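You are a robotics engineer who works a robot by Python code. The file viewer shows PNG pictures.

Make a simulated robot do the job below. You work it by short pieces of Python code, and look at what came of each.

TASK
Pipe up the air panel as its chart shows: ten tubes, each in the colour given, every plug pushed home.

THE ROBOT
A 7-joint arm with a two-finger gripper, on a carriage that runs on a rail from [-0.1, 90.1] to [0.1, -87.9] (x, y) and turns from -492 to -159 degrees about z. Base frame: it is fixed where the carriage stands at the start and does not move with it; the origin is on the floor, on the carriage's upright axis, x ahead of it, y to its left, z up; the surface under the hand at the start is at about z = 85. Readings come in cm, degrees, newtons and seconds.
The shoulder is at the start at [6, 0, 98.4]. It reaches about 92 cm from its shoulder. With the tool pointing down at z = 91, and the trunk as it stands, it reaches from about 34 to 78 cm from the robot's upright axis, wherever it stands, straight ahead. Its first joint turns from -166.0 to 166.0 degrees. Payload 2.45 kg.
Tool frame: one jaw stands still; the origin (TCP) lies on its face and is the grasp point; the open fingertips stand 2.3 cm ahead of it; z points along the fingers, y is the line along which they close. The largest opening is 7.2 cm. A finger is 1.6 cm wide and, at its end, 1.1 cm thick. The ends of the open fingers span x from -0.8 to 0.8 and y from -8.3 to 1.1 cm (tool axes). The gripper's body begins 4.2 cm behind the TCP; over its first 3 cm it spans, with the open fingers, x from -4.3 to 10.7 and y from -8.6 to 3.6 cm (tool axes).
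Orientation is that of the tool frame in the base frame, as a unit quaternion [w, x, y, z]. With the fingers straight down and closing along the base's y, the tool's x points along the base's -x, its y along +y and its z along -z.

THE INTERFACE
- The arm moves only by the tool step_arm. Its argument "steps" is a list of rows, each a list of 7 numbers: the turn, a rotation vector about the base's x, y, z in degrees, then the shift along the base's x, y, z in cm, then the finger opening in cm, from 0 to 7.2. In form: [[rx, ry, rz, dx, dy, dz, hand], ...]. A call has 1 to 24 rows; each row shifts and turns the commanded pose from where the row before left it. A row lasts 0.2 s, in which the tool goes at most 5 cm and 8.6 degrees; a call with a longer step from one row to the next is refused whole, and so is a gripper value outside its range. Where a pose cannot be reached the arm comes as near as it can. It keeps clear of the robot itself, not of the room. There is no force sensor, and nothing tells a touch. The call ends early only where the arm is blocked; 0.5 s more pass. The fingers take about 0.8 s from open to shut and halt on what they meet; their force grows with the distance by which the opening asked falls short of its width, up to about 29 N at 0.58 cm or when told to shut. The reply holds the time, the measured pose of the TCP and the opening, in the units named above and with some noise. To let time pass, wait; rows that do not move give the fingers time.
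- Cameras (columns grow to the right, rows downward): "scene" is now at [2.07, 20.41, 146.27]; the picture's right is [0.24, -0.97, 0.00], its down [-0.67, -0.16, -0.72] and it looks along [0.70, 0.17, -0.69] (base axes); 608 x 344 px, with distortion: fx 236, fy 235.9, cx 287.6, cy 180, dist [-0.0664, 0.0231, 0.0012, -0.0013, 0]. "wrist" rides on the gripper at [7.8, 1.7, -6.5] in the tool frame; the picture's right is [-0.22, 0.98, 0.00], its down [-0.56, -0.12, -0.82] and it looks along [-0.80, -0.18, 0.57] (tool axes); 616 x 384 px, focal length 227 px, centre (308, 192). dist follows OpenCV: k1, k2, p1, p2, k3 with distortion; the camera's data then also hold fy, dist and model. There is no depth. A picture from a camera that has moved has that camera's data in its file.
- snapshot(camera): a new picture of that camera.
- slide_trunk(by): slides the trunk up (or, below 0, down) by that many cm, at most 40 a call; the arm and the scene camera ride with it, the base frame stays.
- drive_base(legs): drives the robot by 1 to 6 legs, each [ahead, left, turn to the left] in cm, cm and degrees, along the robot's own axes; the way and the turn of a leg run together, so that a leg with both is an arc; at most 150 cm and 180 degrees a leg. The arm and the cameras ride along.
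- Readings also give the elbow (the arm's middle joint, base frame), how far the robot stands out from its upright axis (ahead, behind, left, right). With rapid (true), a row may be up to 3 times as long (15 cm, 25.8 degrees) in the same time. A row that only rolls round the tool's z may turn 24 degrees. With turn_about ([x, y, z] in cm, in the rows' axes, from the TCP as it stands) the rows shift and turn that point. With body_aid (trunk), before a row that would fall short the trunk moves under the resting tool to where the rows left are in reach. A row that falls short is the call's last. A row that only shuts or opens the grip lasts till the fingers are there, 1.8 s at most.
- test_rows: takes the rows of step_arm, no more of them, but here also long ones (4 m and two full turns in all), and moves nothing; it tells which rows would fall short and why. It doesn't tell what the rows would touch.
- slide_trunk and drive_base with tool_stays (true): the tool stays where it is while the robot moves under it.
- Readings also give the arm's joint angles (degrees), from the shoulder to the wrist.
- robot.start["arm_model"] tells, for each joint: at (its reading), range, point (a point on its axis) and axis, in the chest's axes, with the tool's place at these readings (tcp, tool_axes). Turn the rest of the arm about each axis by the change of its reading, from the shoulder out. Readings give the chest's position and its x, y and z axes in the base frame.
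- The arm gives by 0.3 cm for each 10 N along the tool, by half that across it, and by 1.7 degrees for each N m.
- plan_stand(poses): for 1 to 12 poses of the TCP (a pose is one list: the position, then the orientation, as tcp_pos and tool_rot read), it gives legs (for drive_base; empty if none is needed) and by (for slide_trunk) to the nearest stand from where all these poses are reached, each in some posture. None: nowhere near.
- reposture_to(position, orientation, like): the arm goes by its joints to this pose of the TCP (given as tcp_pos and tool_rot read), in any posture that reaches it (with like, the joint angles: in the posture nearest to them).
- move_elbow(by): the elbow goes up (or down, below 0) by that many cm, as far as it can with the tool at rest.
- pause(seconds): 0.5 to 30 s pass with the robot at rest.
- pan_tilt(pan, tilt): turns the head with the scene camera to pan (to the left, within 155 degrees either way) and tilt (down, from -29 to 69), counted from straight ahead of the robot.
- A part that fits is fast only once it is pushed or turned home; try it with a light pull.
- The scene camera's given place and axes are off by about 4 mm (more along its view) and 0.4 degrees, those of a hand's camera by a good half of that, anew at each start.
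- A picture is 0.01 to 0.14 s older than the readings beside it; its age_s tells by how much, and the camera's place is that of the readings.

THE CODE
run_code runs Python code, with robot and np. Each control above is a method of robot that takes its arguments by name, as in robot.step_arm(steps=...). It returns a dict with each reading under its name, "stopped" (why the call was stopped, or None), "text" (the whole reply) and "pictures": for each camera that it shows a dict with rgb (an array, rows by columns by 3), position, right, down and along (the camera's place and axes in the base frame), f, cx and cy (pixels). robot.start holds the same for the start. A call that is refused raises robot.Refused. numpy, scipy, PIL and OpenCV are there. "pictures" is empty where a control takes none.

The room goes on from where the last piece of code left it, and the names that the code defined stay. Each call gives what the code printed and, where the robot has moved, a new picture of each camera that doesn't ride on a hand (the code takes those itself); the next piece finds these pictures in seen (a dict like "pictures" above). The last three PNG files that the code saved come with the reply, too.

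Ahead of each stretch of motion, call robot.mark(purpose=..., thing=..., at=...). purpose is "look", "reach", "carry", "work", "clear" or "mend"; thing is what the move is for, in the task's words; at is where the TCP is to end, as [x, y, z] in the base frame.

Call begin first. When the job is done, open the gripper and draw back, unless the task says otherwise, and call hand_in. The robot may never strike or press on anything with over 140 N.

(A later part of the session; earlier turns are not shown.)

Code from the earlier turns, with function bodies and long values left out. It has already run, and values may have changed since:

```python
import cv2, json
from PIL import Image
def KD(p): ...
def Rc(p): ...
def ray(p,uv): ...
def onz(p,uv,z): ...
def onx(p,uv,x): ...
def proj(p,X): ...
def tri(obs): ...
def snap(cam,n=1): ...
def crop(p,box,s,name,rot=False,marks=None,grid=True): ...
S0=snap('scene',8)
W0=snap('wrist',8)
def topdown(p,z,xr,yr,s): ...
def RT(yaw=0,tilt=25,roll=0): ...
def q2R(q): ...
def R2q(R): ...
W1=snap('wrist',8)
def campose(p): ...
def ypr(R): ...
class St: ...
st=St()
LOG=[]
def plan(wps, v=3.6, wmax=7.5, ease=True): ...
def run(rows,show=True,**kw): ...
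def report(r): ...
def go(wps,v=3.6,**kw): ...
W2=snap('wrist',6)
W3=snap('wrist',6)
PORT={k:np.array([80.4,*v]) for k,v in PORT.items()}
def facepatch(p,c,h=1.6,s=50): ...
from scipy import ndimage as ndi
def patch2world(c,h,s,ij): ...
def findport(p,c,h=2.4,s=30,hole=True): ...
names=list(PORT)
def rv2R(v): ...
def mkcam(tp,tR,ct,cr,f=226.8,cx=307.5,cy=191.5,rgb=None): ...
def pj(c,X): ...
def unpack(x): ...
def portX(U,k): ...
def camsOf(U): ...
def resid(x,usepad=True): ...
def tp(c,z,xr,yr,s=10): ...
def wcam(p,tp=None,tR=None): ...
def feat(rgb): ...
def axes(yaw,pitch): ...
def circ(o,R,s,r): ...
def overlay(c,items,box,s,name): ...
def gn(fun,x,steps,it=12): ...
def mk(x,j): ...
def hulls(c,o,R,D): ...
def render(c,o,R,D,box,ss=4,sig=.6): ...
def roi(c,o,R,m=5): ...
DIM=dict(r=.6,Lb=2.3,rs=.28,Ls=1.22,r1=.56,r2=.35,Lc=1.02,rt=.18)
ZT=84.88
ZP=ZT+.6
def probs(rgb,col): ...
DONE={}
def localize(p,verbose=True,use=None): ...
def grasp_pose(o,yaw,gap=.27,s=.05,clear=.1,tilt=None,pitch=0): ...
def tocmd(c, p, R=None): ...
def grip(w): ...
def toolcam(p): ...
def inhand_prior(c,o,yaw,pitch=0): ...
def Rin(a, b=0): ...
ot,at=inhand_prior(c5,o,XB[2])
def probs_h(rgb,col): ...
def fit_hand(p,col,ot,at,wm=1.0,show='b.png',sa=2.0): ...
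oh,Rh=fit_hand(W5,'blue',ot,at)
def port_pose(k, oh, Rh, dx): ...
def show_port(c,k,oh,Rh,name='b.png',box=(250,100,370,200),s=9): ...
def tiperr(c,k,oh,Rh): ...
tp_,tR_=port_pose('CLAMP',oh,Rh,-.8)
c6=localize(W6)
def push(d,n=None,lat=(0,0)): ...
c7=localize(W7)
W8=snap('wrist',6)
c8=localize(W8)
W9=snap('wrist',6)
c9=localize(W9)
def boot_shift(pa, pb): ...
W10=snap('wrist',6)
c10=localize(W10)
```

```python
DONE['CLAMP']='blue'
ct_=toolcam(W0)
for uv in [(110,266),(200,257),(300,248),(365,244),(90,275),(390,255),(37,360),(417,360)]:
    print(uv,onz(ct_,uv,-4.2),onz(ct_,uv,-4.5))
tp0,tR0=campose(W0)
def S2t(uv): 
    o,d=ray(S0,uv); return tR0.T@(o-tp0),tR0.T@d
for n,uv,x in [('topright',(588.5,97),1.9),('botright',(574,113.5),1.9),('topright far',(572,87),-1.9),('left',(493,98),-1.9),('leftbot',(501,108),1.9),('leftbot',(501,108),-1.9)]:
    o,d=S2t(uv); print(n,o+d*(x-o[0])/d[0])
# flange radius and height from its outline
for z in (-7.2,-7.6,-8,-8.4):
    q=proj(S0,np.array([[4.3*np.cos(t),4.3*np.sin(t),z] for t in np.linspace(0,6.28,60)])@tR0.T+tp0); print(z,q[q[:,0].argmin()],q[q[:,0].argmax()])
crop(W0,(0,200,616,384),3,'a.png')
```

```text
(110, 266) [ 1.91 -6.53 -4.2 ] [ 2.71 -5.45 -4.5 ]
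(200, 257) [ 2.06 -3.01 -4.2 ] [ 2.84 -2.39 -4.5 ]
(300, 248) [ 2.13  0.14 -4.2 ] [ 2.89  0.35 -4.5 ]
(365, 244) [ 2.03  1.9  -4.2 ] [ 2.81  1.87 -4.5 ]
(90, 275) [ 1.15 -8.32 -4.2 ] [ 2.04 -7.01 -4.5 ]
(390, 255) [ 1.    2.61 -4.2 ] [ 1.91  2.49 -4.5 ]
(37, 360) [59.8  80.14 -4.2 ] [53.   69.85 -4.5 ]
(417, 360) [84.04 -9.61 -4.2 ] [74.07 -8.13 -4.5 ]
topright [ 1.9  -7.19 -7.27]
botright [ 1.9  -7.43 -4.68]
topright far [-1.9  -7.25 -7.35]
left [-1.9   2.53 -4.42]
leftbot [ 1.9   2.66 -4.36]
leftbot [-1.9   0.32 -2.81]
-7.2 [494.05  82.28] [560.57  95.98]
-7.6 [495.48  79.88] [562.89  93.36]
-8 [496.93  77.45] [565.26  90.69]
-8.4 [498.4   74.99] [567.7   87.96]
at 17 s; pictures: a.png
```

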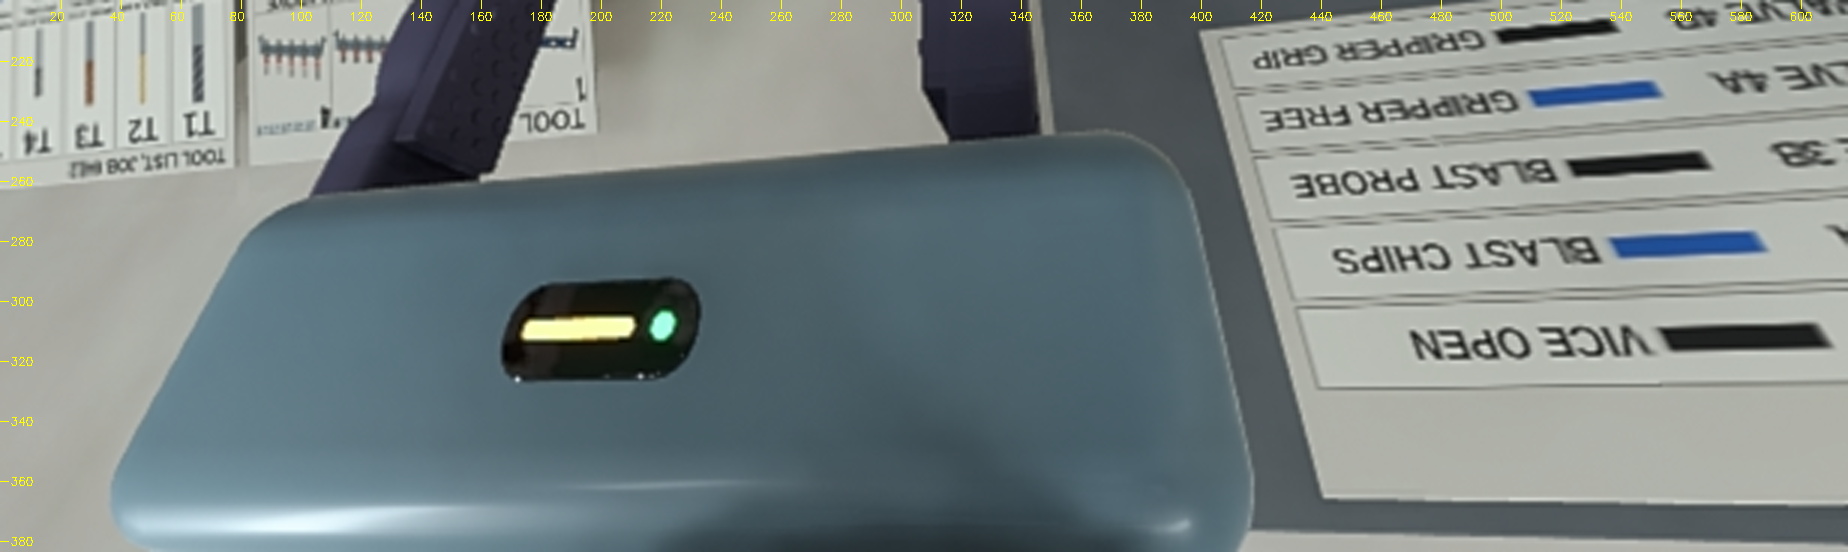

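```python
def fit_plug(cams,col,g,free=False,show=None,iters=2,s=8,wm=1.0):
    # g: x,y,yaw[,z,pitch]
    x=np.array(list(g)+[ZP,0][len(g)-3:],float); n=5 if free else 3; x0=x.copy()
    PR=[probs(c['rgb'],col) for c in cams]
    def pose(v):
        w=np.r_[v,x[len(v):]]; return np.array([w[0],w[1],w[3]]),axes(w[2],w[4])
    for rep,sg in enumerate([3.0,1.2,0][-iters-1:]):
        boxes=[roi(c,*pose(x),m=5+int(2*sg)) for c in cams]
        bl=lambda m:ndi.gaussian_filter(m,sg) if sg else m
        tg=[[bl(m[b[1]:b[3],b[0]:b[2]]) for m in P] for P,b in zip(PR,boxes)]
        oks=[]
        for c,b in zip(cams,boxes):
            V,Uu=np.mgrid[b[1]:b[3],b[0]:b[2]]; oks.append(~FM[b[1]:b[3],b[0]:b[2]] if 'tp' in c else np.ones(V.shape,bool))
        def fun(v):
            r=[(w*(bl(m)-t)*ok).ravel() for c,b,T,ok in zip(cams,boxes,tg,oks) for m,t,w in zip(render(c,*pose(v),DIM,b),T,(wm,1))]
            if len(v)>3: r.append([(v[3]-ZP)/.3,v[4]/4])
            return np.concatenate(r)
        v,cst=gn(fun,x[:n],[.05,.04,.8,.04,.8][:n],12); x[:n]=v
    print('plug',col,x,round(cst,1))
    if show:
        ims=[]
        for c in cams:
            m=pj(c,pose(x)[0]+pose(x)[1][:,0])[0].astype(int); x0_=int(np.clip(m[0]-60,0,496)); y0_=int(np.clip(m[1]-55,0,270))
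            ims.append(overlay(c,[pose(x)],(x0_,y0_,x0_+120,y0_+110),s if len(cams)==1 else 5,None))
        Image.fromarray(np.hstack(ims)).save(show)
    return x
FM=np.zeros((384,616),np.uint8)
cv2.fillPoly(FM,[np.array([[305,129],[326,125],[338,145],[348,260],[305,260]])],1); FM=FM.astype(bool)
C2=[localize(p,False) for p in (W1,W2,W3)]
for c in C2: pass
kb=fit_plug(C2[:2],'black',[75.8,94.7,22],show='a.png')
ka=fit_plug(C2[:1],'black',[74.3,99.4,20])
def hover(o,yaw,h=4.3,back=.8,tilt=None):
    p,R=grasp_pose(o,yaw,tilt=tilt); return p+[0,0,h]-axes(yaw,0)[:,0]*back,R
def release(w=2.3):
    robot.mark(purpose='clear',thing='plug just pushed home',at=(st.p+[-1,.3,3]).round(1).tolist())
    run([[0,0,0,0,0,0,w]],show=False)
    return [(st.p+[-.25,.25,.6],None,None),(st.p+[-1.6,.4,3.6],None,None)]
hp,hR=hover([kb[0],kb[1],ZP],17)
w=release()
robot.mark(purpose='reach',thing='black tube plug (for VALVE 2B)',at=(hp-[0,0,4.3]).round(1).tolist())
r=go(w+[(np.array([73.5,86,96]),RT(8),None),(hp,hR,None)])
Wh=snap('wrist',6); ch=localize(Wh)
kb=fit_plug([ch],'black',kb[:3],show='b.png')
S=snap('scene',4); crop(S,(290,110,560,300),6,'c.png')
```

```text
plug black [75.59 94.39 20.75 85.48  0.  ] 109.3
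plug black [73.89 99.05 25.98 85.48  0.  ] 35.5
t 19.4 cmd [74.61 95.02 91.67] [17. 22.  0.] | read-cmd [-0.22  0.22  0.05] cam-cmd [-0.17  0.25  0.14] [ 0.12 -0.23  0.17] w 2.24
loc ['MAIN', 'FIN', 'FOUT'] d [ 0.08 -0.06 -0.05  0.01  0.    0.01] res [-0.1  0.  -0.  -0.   0.1 -0. ] | act-cmd [-0.09  0.19  0.08] [ 0.13 -0.22  0.18]
plug black [75.63 94.38 19.05 85.48  0.  ] 109.0
at 19 s; pictures: scene, a.png, b.png, c.png
```

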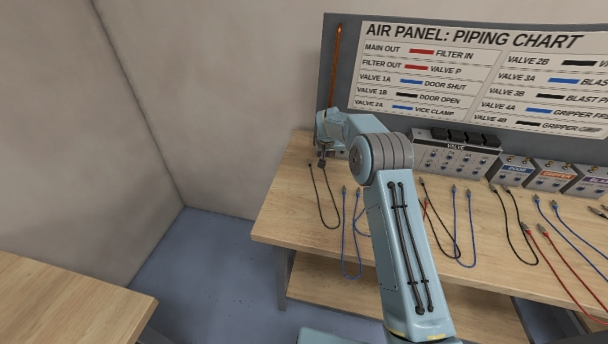

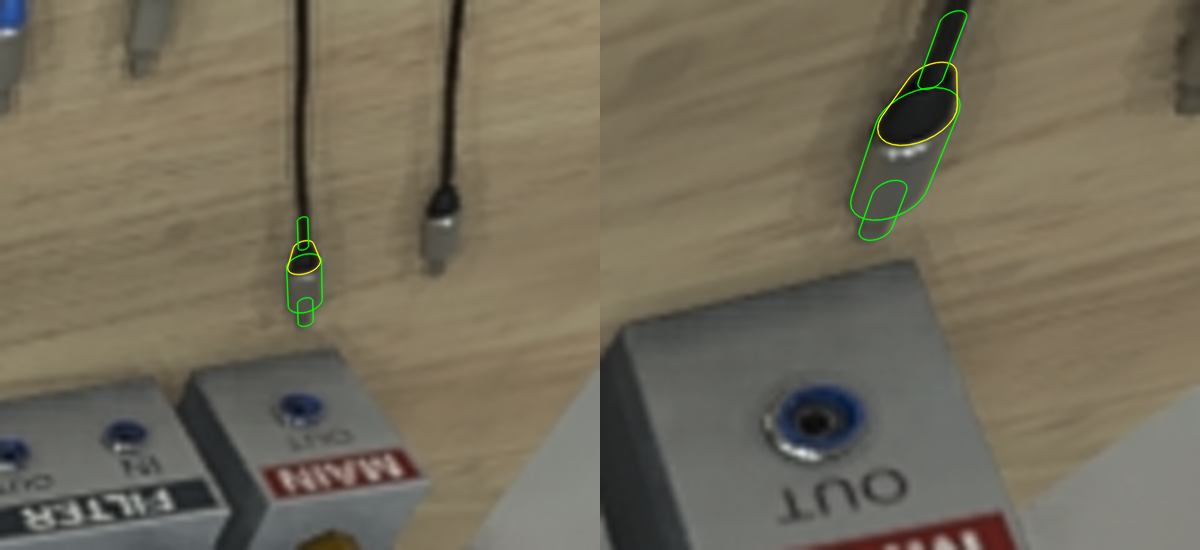

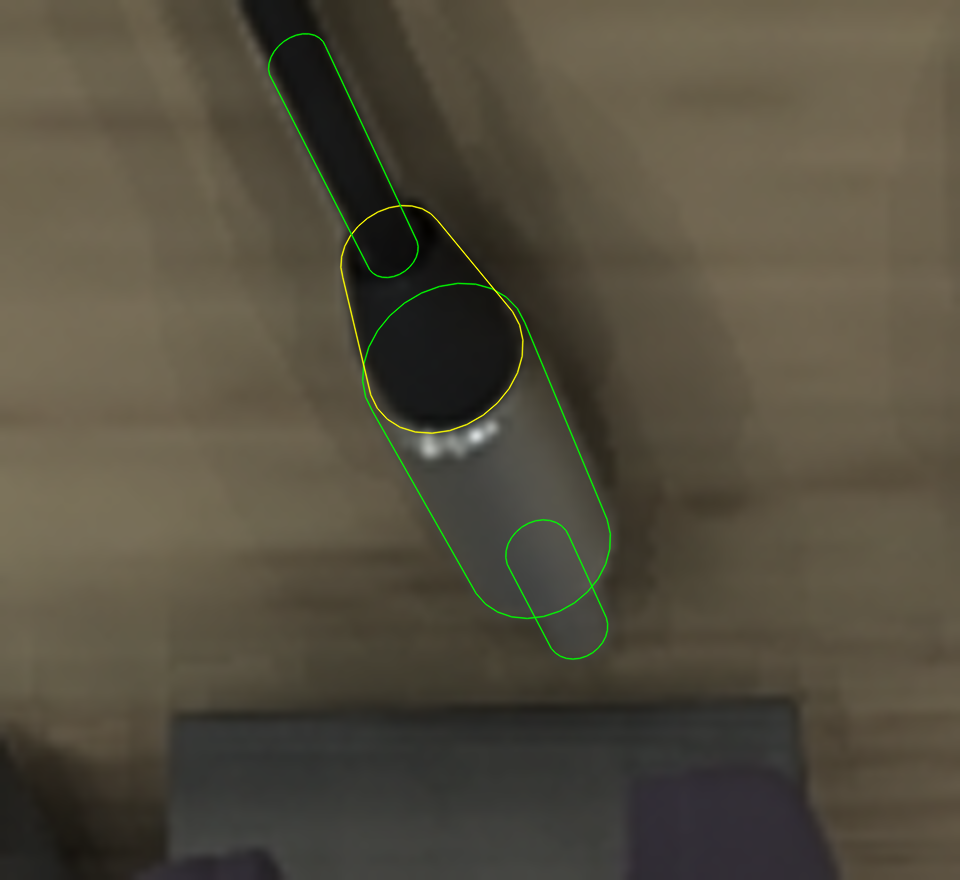

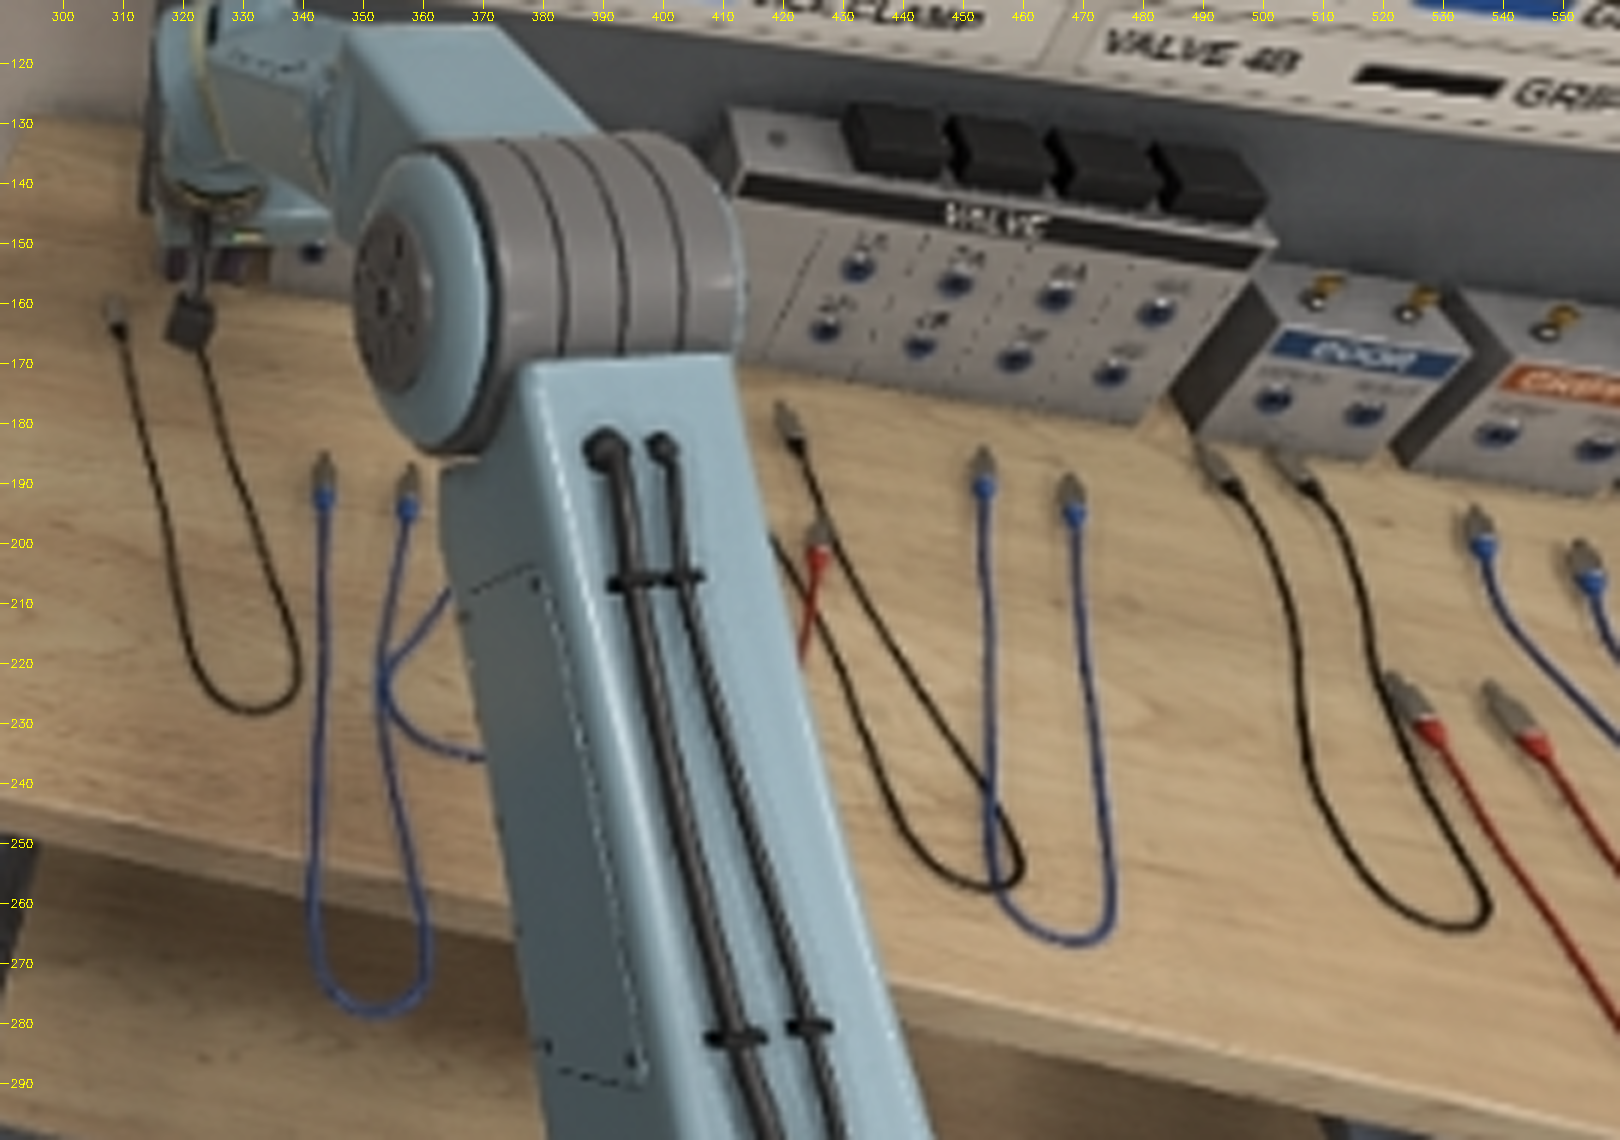

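```python
def pick(c,x,col,yaw=None,gap=.27,s=.05,clear=.1,via=None,tilt=None,close=True,w=None):
    global oh,Rh,at,Wg,cg
    o=np.array([x[0],x[1],x[3]]); yaw=x[2] if yaw is None else yaw
    gp,gR=grasp_pose(o,yaw,gap=gap,s=s,clear=clear,tilt=tilt); cp,cR=tocmd(c,gp,gR)
    go((via or [(cp+[0,0,2.0]-axes(yaw,0)[:,0]*.1,cR,w)])+[(cp,cR,w)],v=1.8,show=False)
    Wp=snap('wrist',4); cp_=localize(Wp,False)
    x2=fit_plug([c,cp_],col,x,free=True,iters=1) if close else x
    o=np.array([x2[0],x2[1],x2[3]])
    ot_=cp_['tR'].T@(o-cp_['tp']); print('before closing: plug in tool',ot_,'finger corner over table',round(cp_['tp'][2]+ (cp_['tR']@[.75,0,2.3])[2]-ZT,2))
    im1=overlay(cp_,[(o,axes(x2[2],x2[4]))],(235,85,345,185),8,None)
    if not close or not(-1.35<ot_[1]<-.55 and abs(ot_[0]-.85)<.45 and 1.4<ot_[2]<2.05):
        Image.fromarray(im1).save('g.png'); print('NOT CLOSED'); return False
    return close_on(o,x2,col,im1)
def close_on(o,x2,col,im1=None):
    global oh,Rh,at,Wg,cg
    r=grip(0)
    Wg=snap('wrist',6); cg=localize(Wg,False)
    ot,at=inhand_prior(cg,o,x2[2],x2[4]*.5); ot[1]=-.71
    oh,Rh=fit_hand(Wg,col,ot,at,show=None)
    im2=overlay(toolcam(Wg),[(oh,Rh)],(235,85,345,185),8,None)
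    Image.fromarray(im2 if im1 is None else np.hstack([im1,im2])).save('g.png')
    return 1.05<r['width']<1.3
ok=pick(ch,kb,'black',yaw=18); print(ok)
m,b=probs_h(Wg['rgb'],'black')
crop((np.dstack([m,m*.5+b*.5,b])*255).astype(np.uint8),(240,80,350,190),6,'a.png')
```

```text
plug black [75.5  94.31 19.51 85.6   1.05] 517.6
before closing: plug in tool [ 0.99 -0.77  1.61] finger corner over table 0.17
t 21.8 cmd [75.49 95.05 87.29] [17.87 22.22 -0.19] | read-cmd [-0.09  0.02  0.11] cam-cmd [-0.06  0.03  0.17] [ 0.21 -0.14  0.3 ] w 1.18
hand fit [ 0.02 -0.   -0.05 -1.23 -0.15] 269.5 o [ 0.92 -0.71  1.71] tip [-2.38 -0.72  2.93]
True
at 22 s; pictures: scene, g.png, a.png
```

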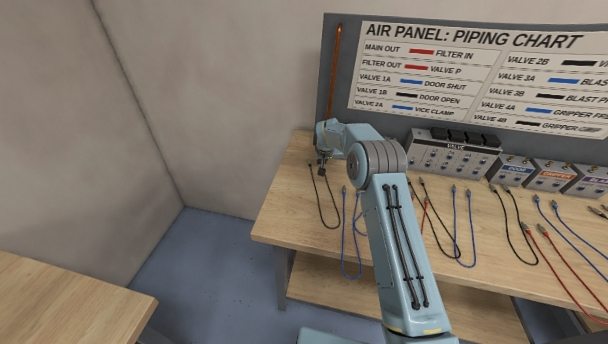

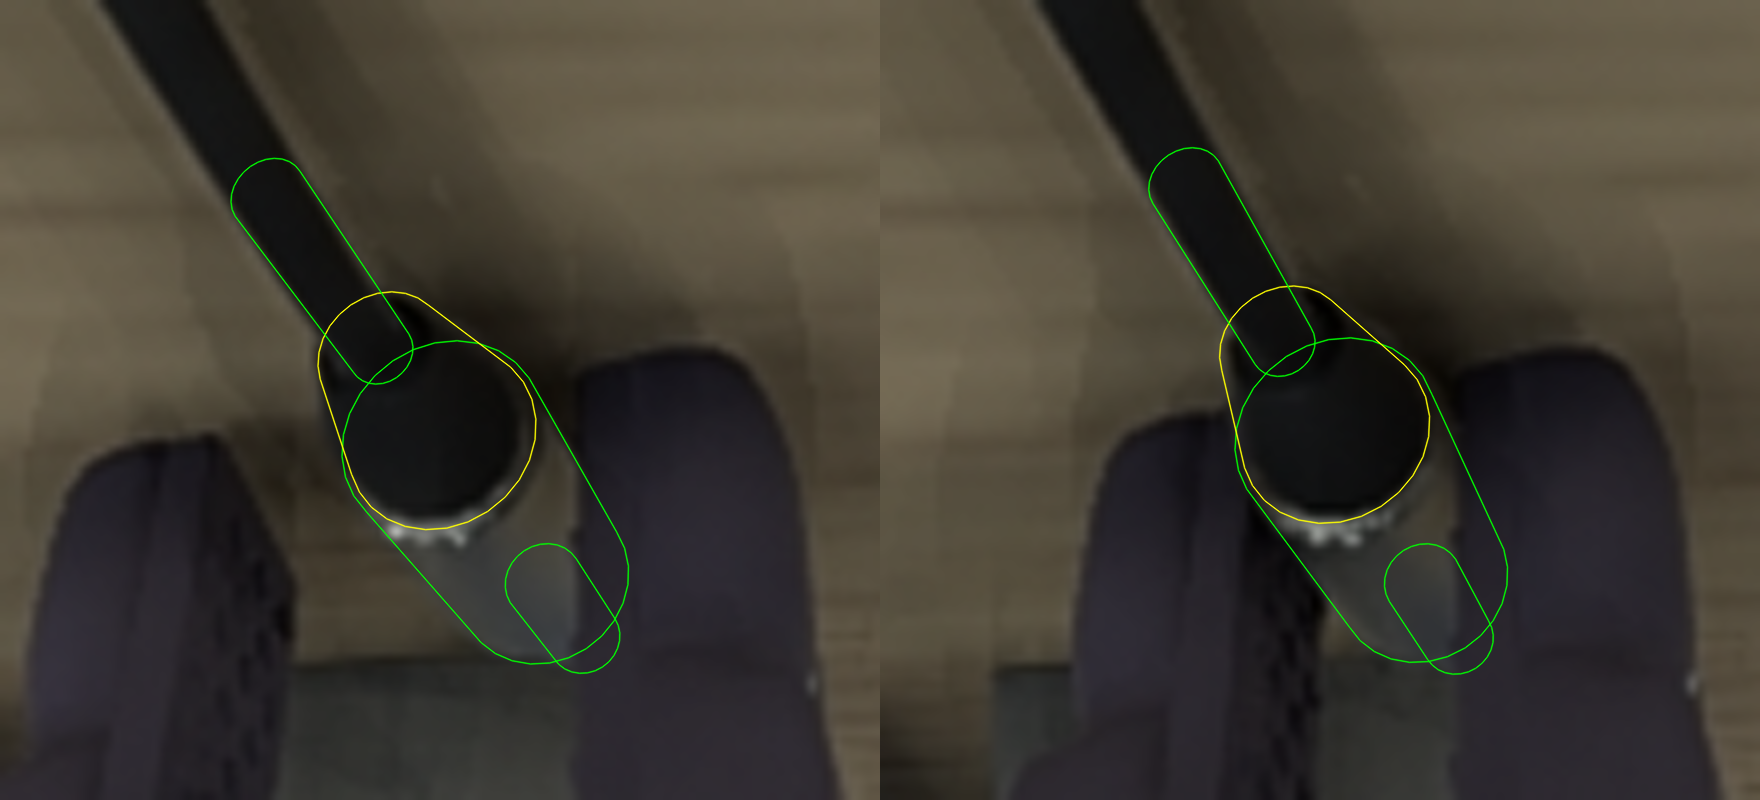

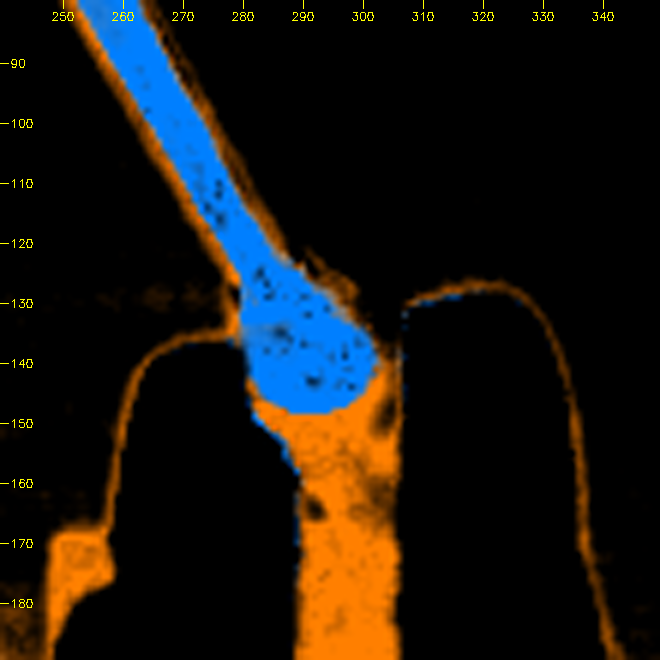

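```python
OFF=np.array([.03,.13,-.01])
def carry(k,col,via,v=3.4,dx=-.8):
    global Wq,cq,tp_
    tp_,tR_=port_pose(k,oh,Rh,dx); cp=tp_-OFF; cR=tR_
    robot.mark(purpose='carry',thing=f'{col} tube plug to {LABEL[k]}',at=tp_.round(1).tolist())
    go([(p,R,None) for p,R in via]+[(cp+[-2.5,0,0.3],cR,None),(cp,cR,None)],v=v)
    look(k,col)
def look(k,col,refit=True):
    global Wq,cq,oh2,Rh2
    Wq=snap('wrist',6); cq=localize(Wq)
    if refit: oh2,Rh2=fit_hand(Wq,col,oh,np.degrees(np.arctan2(Rh[2,0],-Rh[0,0])),wm=0,show=None,sa=.7)
    tiperr(cq,k,oh,Rh); show_port(cq,k,oh,Rh,'b.png')
LABEL={'MAIN':'MAIN OUT','FIN':'FILTER IN','FOUT':'FILTER OUT','CLAMP':'VICE CLAMP','VOPEN':'VICE OPEN','DOPEN':'DOOR OPEN','SHUT':'DOOR SHUT','GRIP':'GRIPPER GRIP','FREE':'GRIPPER FREE','CHIPS':'BLAST CHIPS','PROBE':'BLAST PROBE'}
for k in names: LABEL.setdefault(k,'VALVE '+k)
def overview(name='t.png',xr=(30,90),yr=(-20,112),s=13):
    global S
    S=snap('scene',5); Image.fromarray(topdown(S,85.3,xr,yr,s)).save(name)
carry('2B','black',[(st.p+[-.8,-.3,3],None),([70,91,102],RT(14)),([66,78,109],RT(5)),([67,60,104],RT(-3)),([71,50.5,94],RT(0))])
crop(Wq,(0,0,616,260),3,'a.png')
overview(yr=(25,112),s=18)
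```

```text
t 27.1 cmd [76.78 48.97 90.8 ] [ 0.15 20.33  0.  ] | read-cmd [-0.2   0.06 -0.03] cam-cmd [-0.04  0.16 -0.08] [-0.02 -0.15  0.05] w 1.18
loc ['P', '1B', '1A', '3B', '4B'] d [ 0.05 -0.06  0.04 -0.02 -0.01 -0.01] res [-0.  -0.  -0.   0.1  0.1 -0.1 -0.   0.1 -0.  -0.1] | act-cmd [-0.01  0.1  -0.01] [-0.03 -0.12  0.04]
hand fit [ 0.03  0.04 -0.05 -0.02 -0.11] 152.8 o [ 0.91 -0.68  1.77] tip [-2.39 -0.68  2.99]
tip-port [-0.85 -0.03 -0.01] yaw,pitch [-0.03 -0.12]
at 28 s; pictures: scene, b.png, a.png, t.png
```

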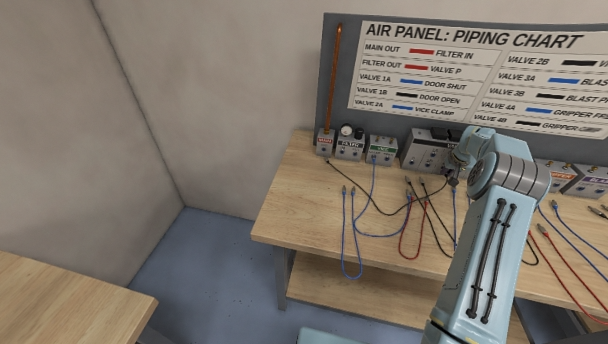

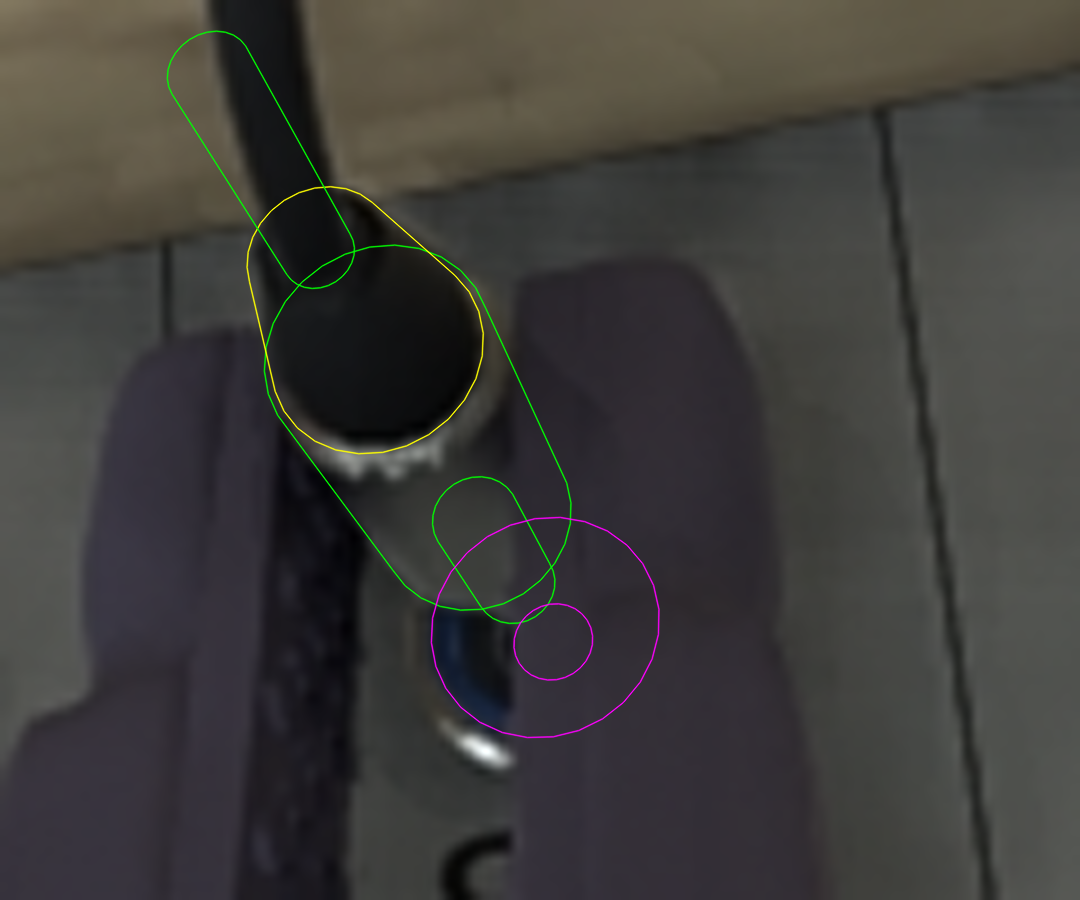

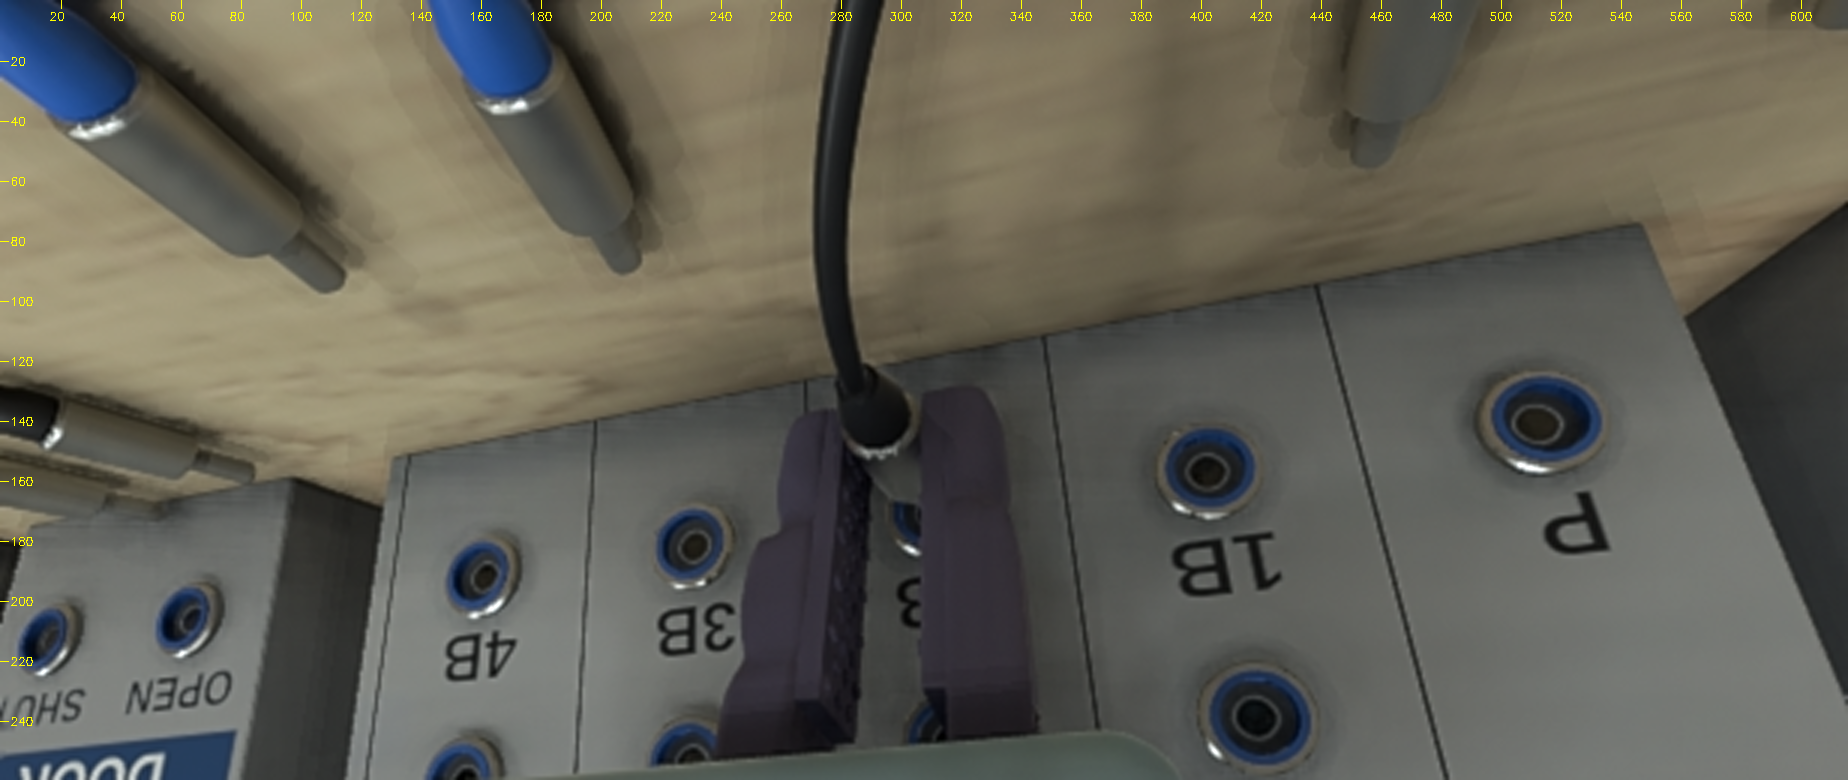

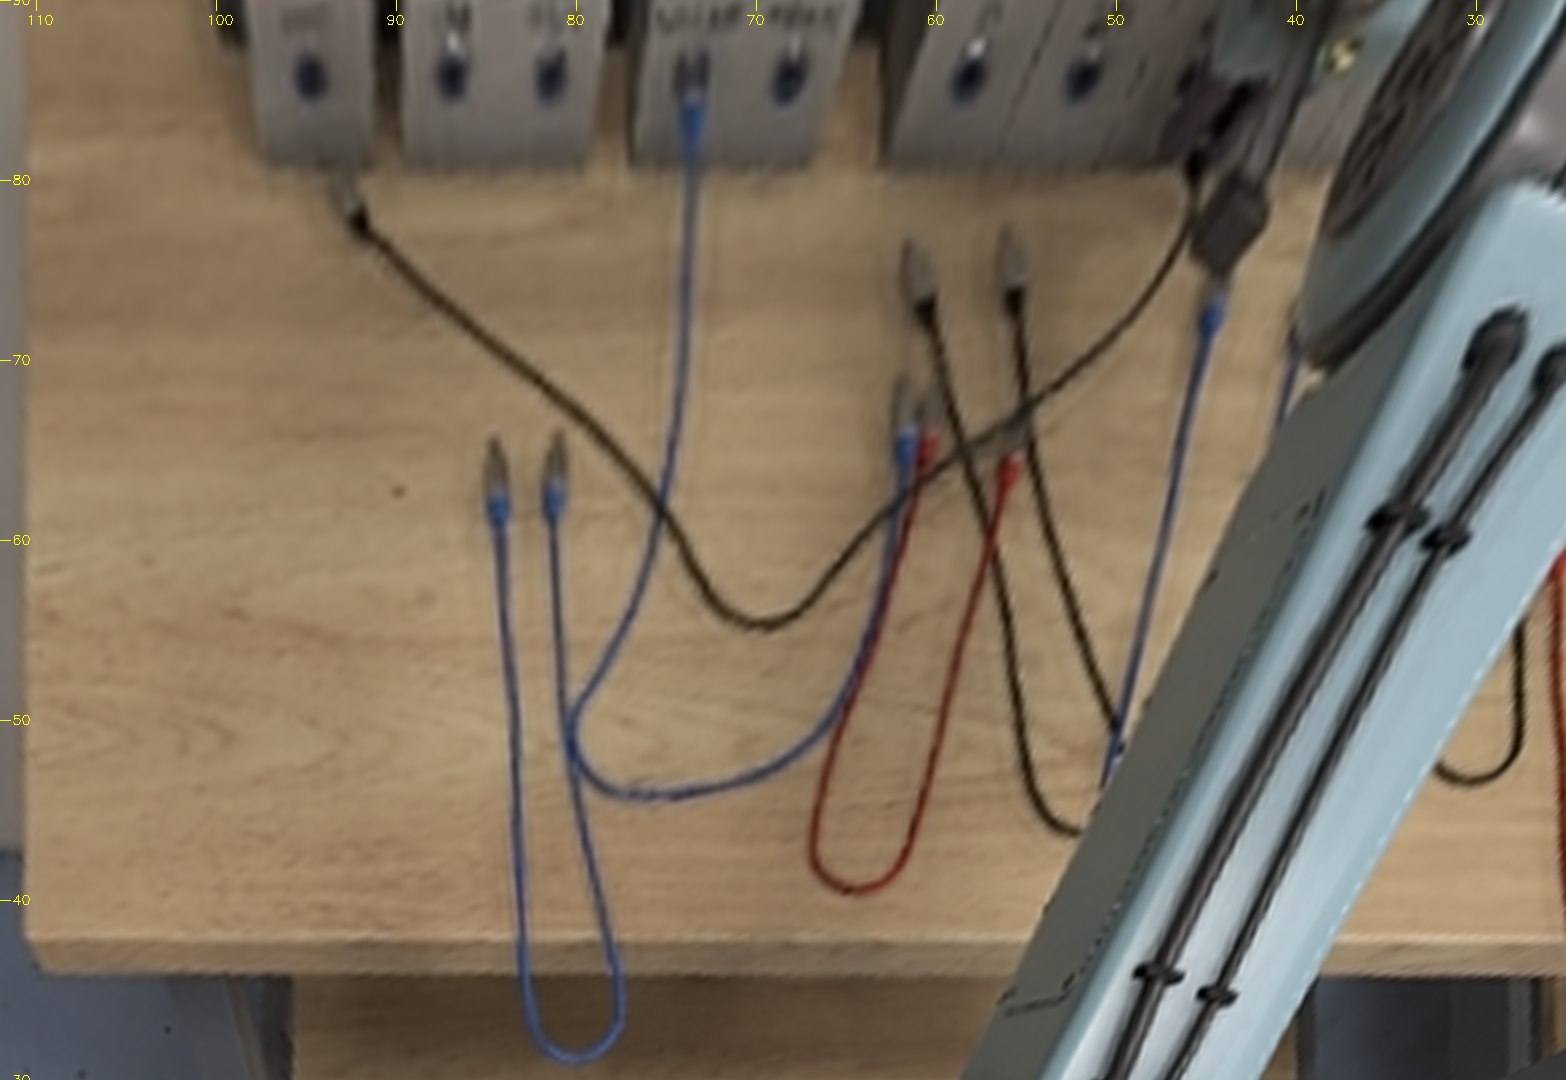

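```python
def insert(k,col,use2=True,over=.5):
    global oh,Rh,Wi,ci
    if use2: oh=oh2.copy()
    e=tiperr(cq,k,oh,Rh)
    if np.hypot(e[1],e[2])>.45: print('too far off'); return False
    robot.mark(purpose='work',thing=f'{col} tube plug into {LABEL[k]}',at=(cq['tp']+[1.5-e[0],-e[1],-e[2]]).round(1).tolist())
    tot=1.5-e[0]+over; d0=max(.2,-e[0]-.35)
    n=int(np.ceil((tot-d0)/.5))
    run([[0,0,0,d0,-e[1],-e[2],st.w]]+[[0,0,0,(tot-d0)/n,0,0,st.w]]*n)
    Wi=snap('wrist',5); ci=localize(Wi,False); e1=tiperr(ci,k,oh,Rh)
    o3,R3=fit_hand(Wi,col,oh,np.degrees(np.arctan2(Rh[2,0],-Rh[0,0])),wm=0,show=None,sa=.7)
    im1=show_port(ci,k,oh,Rh,None,box=(255,105,345,195),s=9)
    lag=(st.p-ci['tp'])[0]+(cq['tp']-LOG[-2][0])[0]
    print('lag',round(lag,2))
    if not(1.3<e1[0]<1.8 and lag>.3):
        Image.fromarray(im1).save('i.png'); print('CHECK'); return False
    run([[0,0,0,-(lag+.22)/2,0,0,st.w]]*2)
    W_=snap('wrist',5); c_=localize(W_,False); e2=tiperr(c_,k,oh,Rh)
    im2=show_port(c_,k,oh,Rh,None,box=(255,105,345,195),s=9)
    Image.fromarray(np.hstack([im1,im2])).save('i.png')
    ok=e2[0]>e1[0]-.09
    if ok: DONE[k]=col
    print('HOME' if ok else 'CAME BACK'); return ok
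insert('2B','black')
overview(yr=(25,112),s=18)
```

```text
tip-port [-0.82  0.   -0.06] yaw,pitch [-0.03 -0.12]
t 29.8 cmd [79.59 48.96 90.86] [ 0.15 20.33  0.  ] | read-cmd [-0.94  0.07 -0.16] cam-cmd [-1.02  0.18 -0.19] [-0.22  2.26  0.29] w 1.18
tip-port [1.22 0.01 0.01] yaw,pitch [-0.29  2.27]
hand fit [ 0.03 -0.   -0.02 -0.05 -0.13] 144.1 o [ 0.89 -0.68  1.8 ] tip [-2.41 -0.69  3.02]
lag 0.85
CHECK
at 30 s; pictures: scene, i.png, t.png
```

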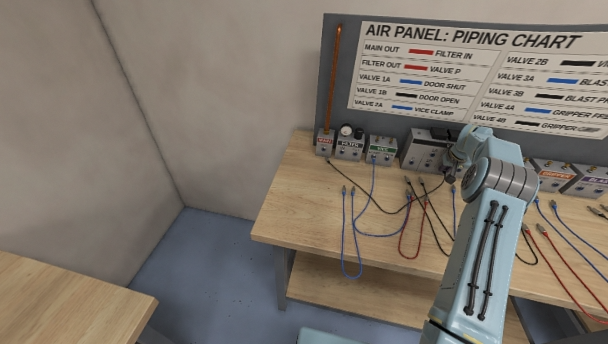

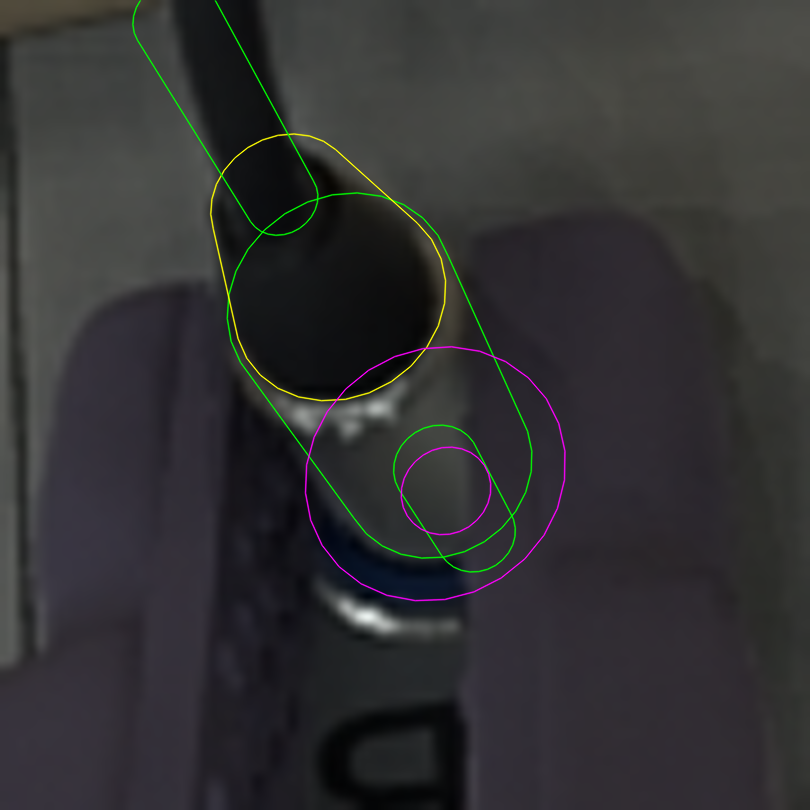

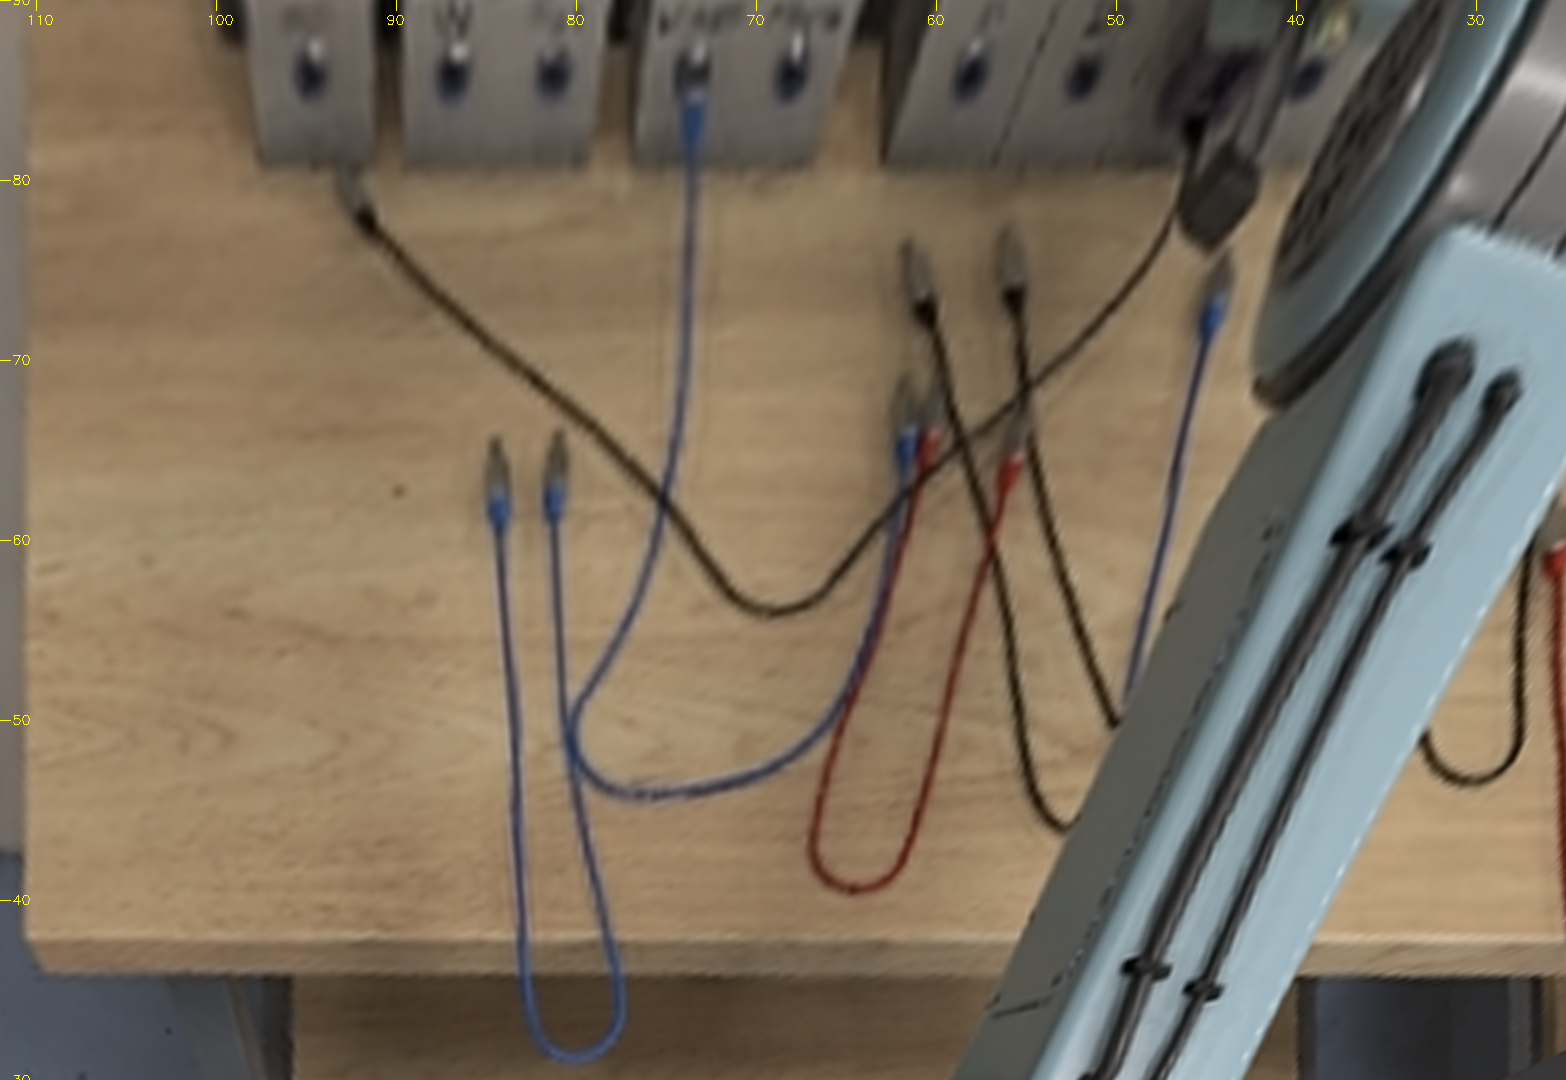

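```python
print(ci['tp'],ypr(ci['tR']),'corner',ci['tp']+ci['tR']@[-4.3,0,-4.2],ci['tp']+ci['tR']@[-4.3,-7,-4.2])
o_w=ci['tp']+ci['tR']@oh          # plug's junction in the world
robot.mark(purpose='mend',thing='black tube plug in VALVE 2B',at=[78.3,49.1,90.7])
offq=cq['tp']-LOG[-2][0]
go([(ci['tp']-offq-[.03,0,0],RT(0,22.6),None)],v=.6)
run([[0,0,0,0,0,0,1.8]],show=False)
TILT=28
gp,gR=grasp_pose([o_w[0],PORT['2B'][1],PORT['2B'][2]],0,gap=.09,s=-.2,clear=0.0)
go([(gp-offq+[0,.05,0],gR,None)],v=.6)
Wp=snap('wrist',5); cp_=localize(Wp)
print('corner',cp_['tp']+cp_['tR']@[-4.3,0,-4.2])
ow=np.array([o_w[0],PORT['2B'][1],PORT['2B'][2]])
overlay(cp_,[(ow,np.eye(3))],(235,85,345,195),9,'b.png');
```

```text
[78.73 49.08 90.72] [-0.13 22.6   0.2 ] corner [81.08 49.06 96.25] [81.07 42.06 96.22]
t 30.8 cmd [78.71 48.98 90.73] [-0.  22.6 -0. ] | read-cmd [-0.03  0.05 -0.04] cam-cmd [ 0.03  0.09 -0.03] [ 0.15  0.29 -0.07] w 1.18
t 32.1 cmd [78.38 49.04 90.64] [ 0. 28. -0.] | read-cmd [ 0.01  0.04 -0.08] cam-cmd [ 0.05  0.18 -0.01] [ 0.1  -0.02 -0.25] w 1.75
loc ['P', '1B', '1A', '3B', '4B'] d [ 0.08 -0.12 -0.02 -0.01  0.01 -0.04] res [ 0.   0.   0.1  0.1 -0.1 -0.2  0.1  0.1 -0.1 -0. ] | act-cmd [ 0.13  0.07 -0.03] [ 0.06 -0.08 -0.26]
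corner [80.34 49.14 96.33]
at 32 s; pictures: scene, b.png
```

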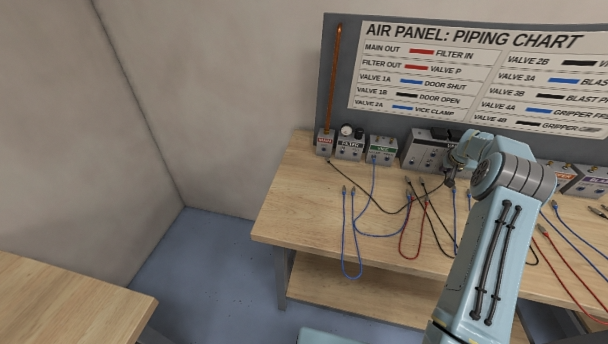

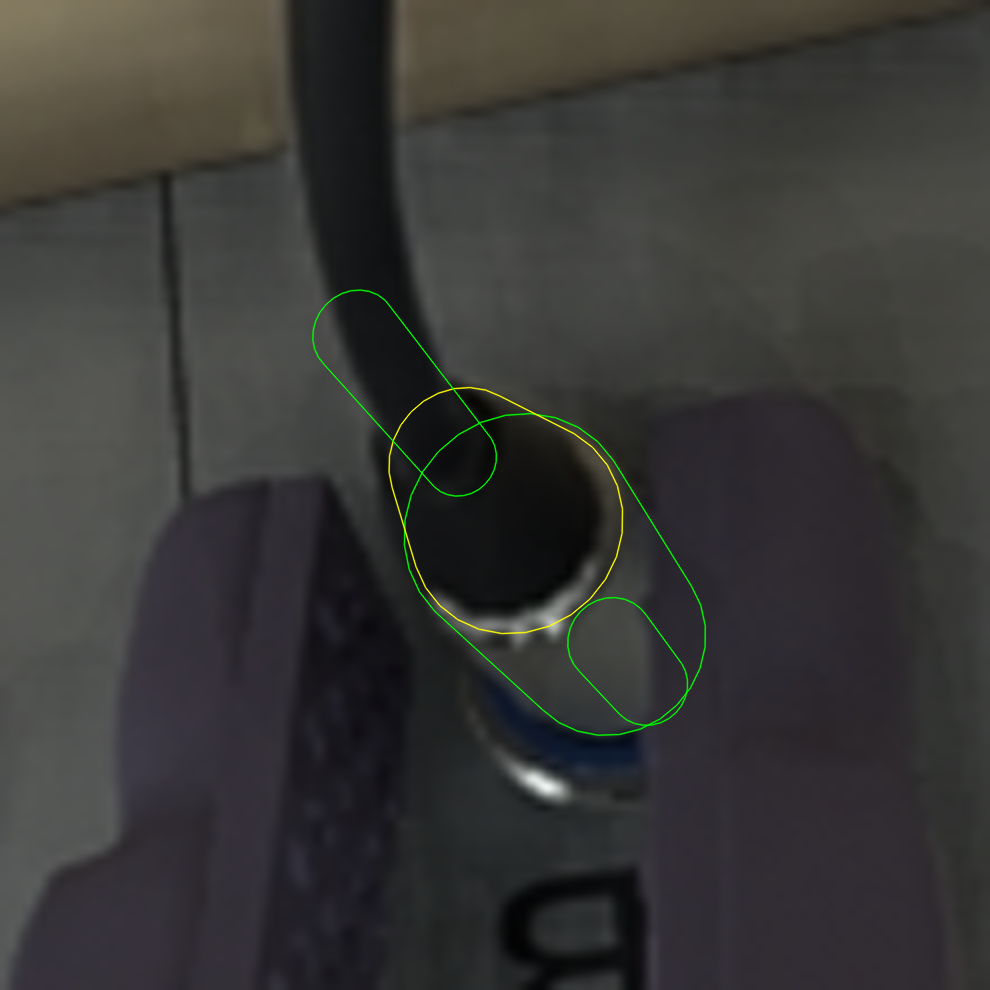

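```python
r=grip(0)
Wq=snap('wrist',5); cq=localize(Wq)
ot,at=inhand_prior(cq,ow,0); ot[1]=-.70
Rh=Rin(at); oh=ot
oh,Rh=fit_hand(Wq,'black',ot,at,wm=0,show=None,sa=.7); tiperr(cq,'2B',oh,Rh)
robot.mark(purpose='work',thing='black tube plug into VALVE 2B',at=[78.9,49.1,90.6])
push(.9,2)
Wi=snap('wrist',5); ci=localize(Wi); tiperr(ci,'2B',oh,Rh); print('corner',ci['tp']+ci['tR']@[-4.3,0,-4.2])
fit_hand(Wi,'black',oh,at,wm=0,show=None,sa=.7)
Image.fromarray(np.hstack([show_port(c,'2B',oh,Rh,None,box=(255,105,345,195)) for c in (cq,ci)])).save('i.png')
```

```text
t 33.4 cmd [78.38 49.04 90.64] [ 0. 28. -0.] | read-cmd [-0.01 -0.01 -0.04] cam-cmd [ 0.06  0.14 -0.02] [ 0.07 -0.07 -0.28] w 1.17
loc ['P', '1B', '1A', '3B', '4B'] d [ 0.07 -0.12 -0.02  0.    0.01 -0.04] res [-0.  -0.   0.2  0.1 -0.1 -0.1 -0.   0.1 -0.  -0.1] | act-cmd [ 0.13  0.02 -0.04] [ 0.03 -0.07 -0.27]
hand fit [ 0.03  0.05 -0.08 -0.02 -0.31] 179.0 o [ 0.78 -0.65  1.65] tip [-2.33 -0.66  3.3 ]
tip-port [ 1.25  0.01 -0.08] yaw,pitch [-0.28  0.03]
t 34.2 cmd [79.28 49.04 90.64] [ 0. 28. -0.] | read-cmd [-0.65  0.07  0.15] cam-cmd [-0.54  0.1   0.06] [-0.22 -0.93 -0.07] w 1.17
loc ['P', '1B', '1A', '3B', '4B'] d [ 0.06 -0.07 -0.04 -0.08  0.   -0.03] res [-0.  -0.   0.   0.2  0.  -0.2  0.   0.1 -0.1 -0. ] | act-cmd [-0.48  0.03  0.01] [-0.24 -0.93 -0.15]
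tip-port [ 1.51  0.01 -0.08] yaw,pitch [-0.55 -0.84]
corner [80.71 49.08 96.35]
hand fit [ 0.02  0.02 -0.03 -0.02 -0.29] 193.1 o [ 0.77 -0.63  1.68] tip [-2.34 -0.64  3.33]
at 34 s; pictures: scene, i.png
```

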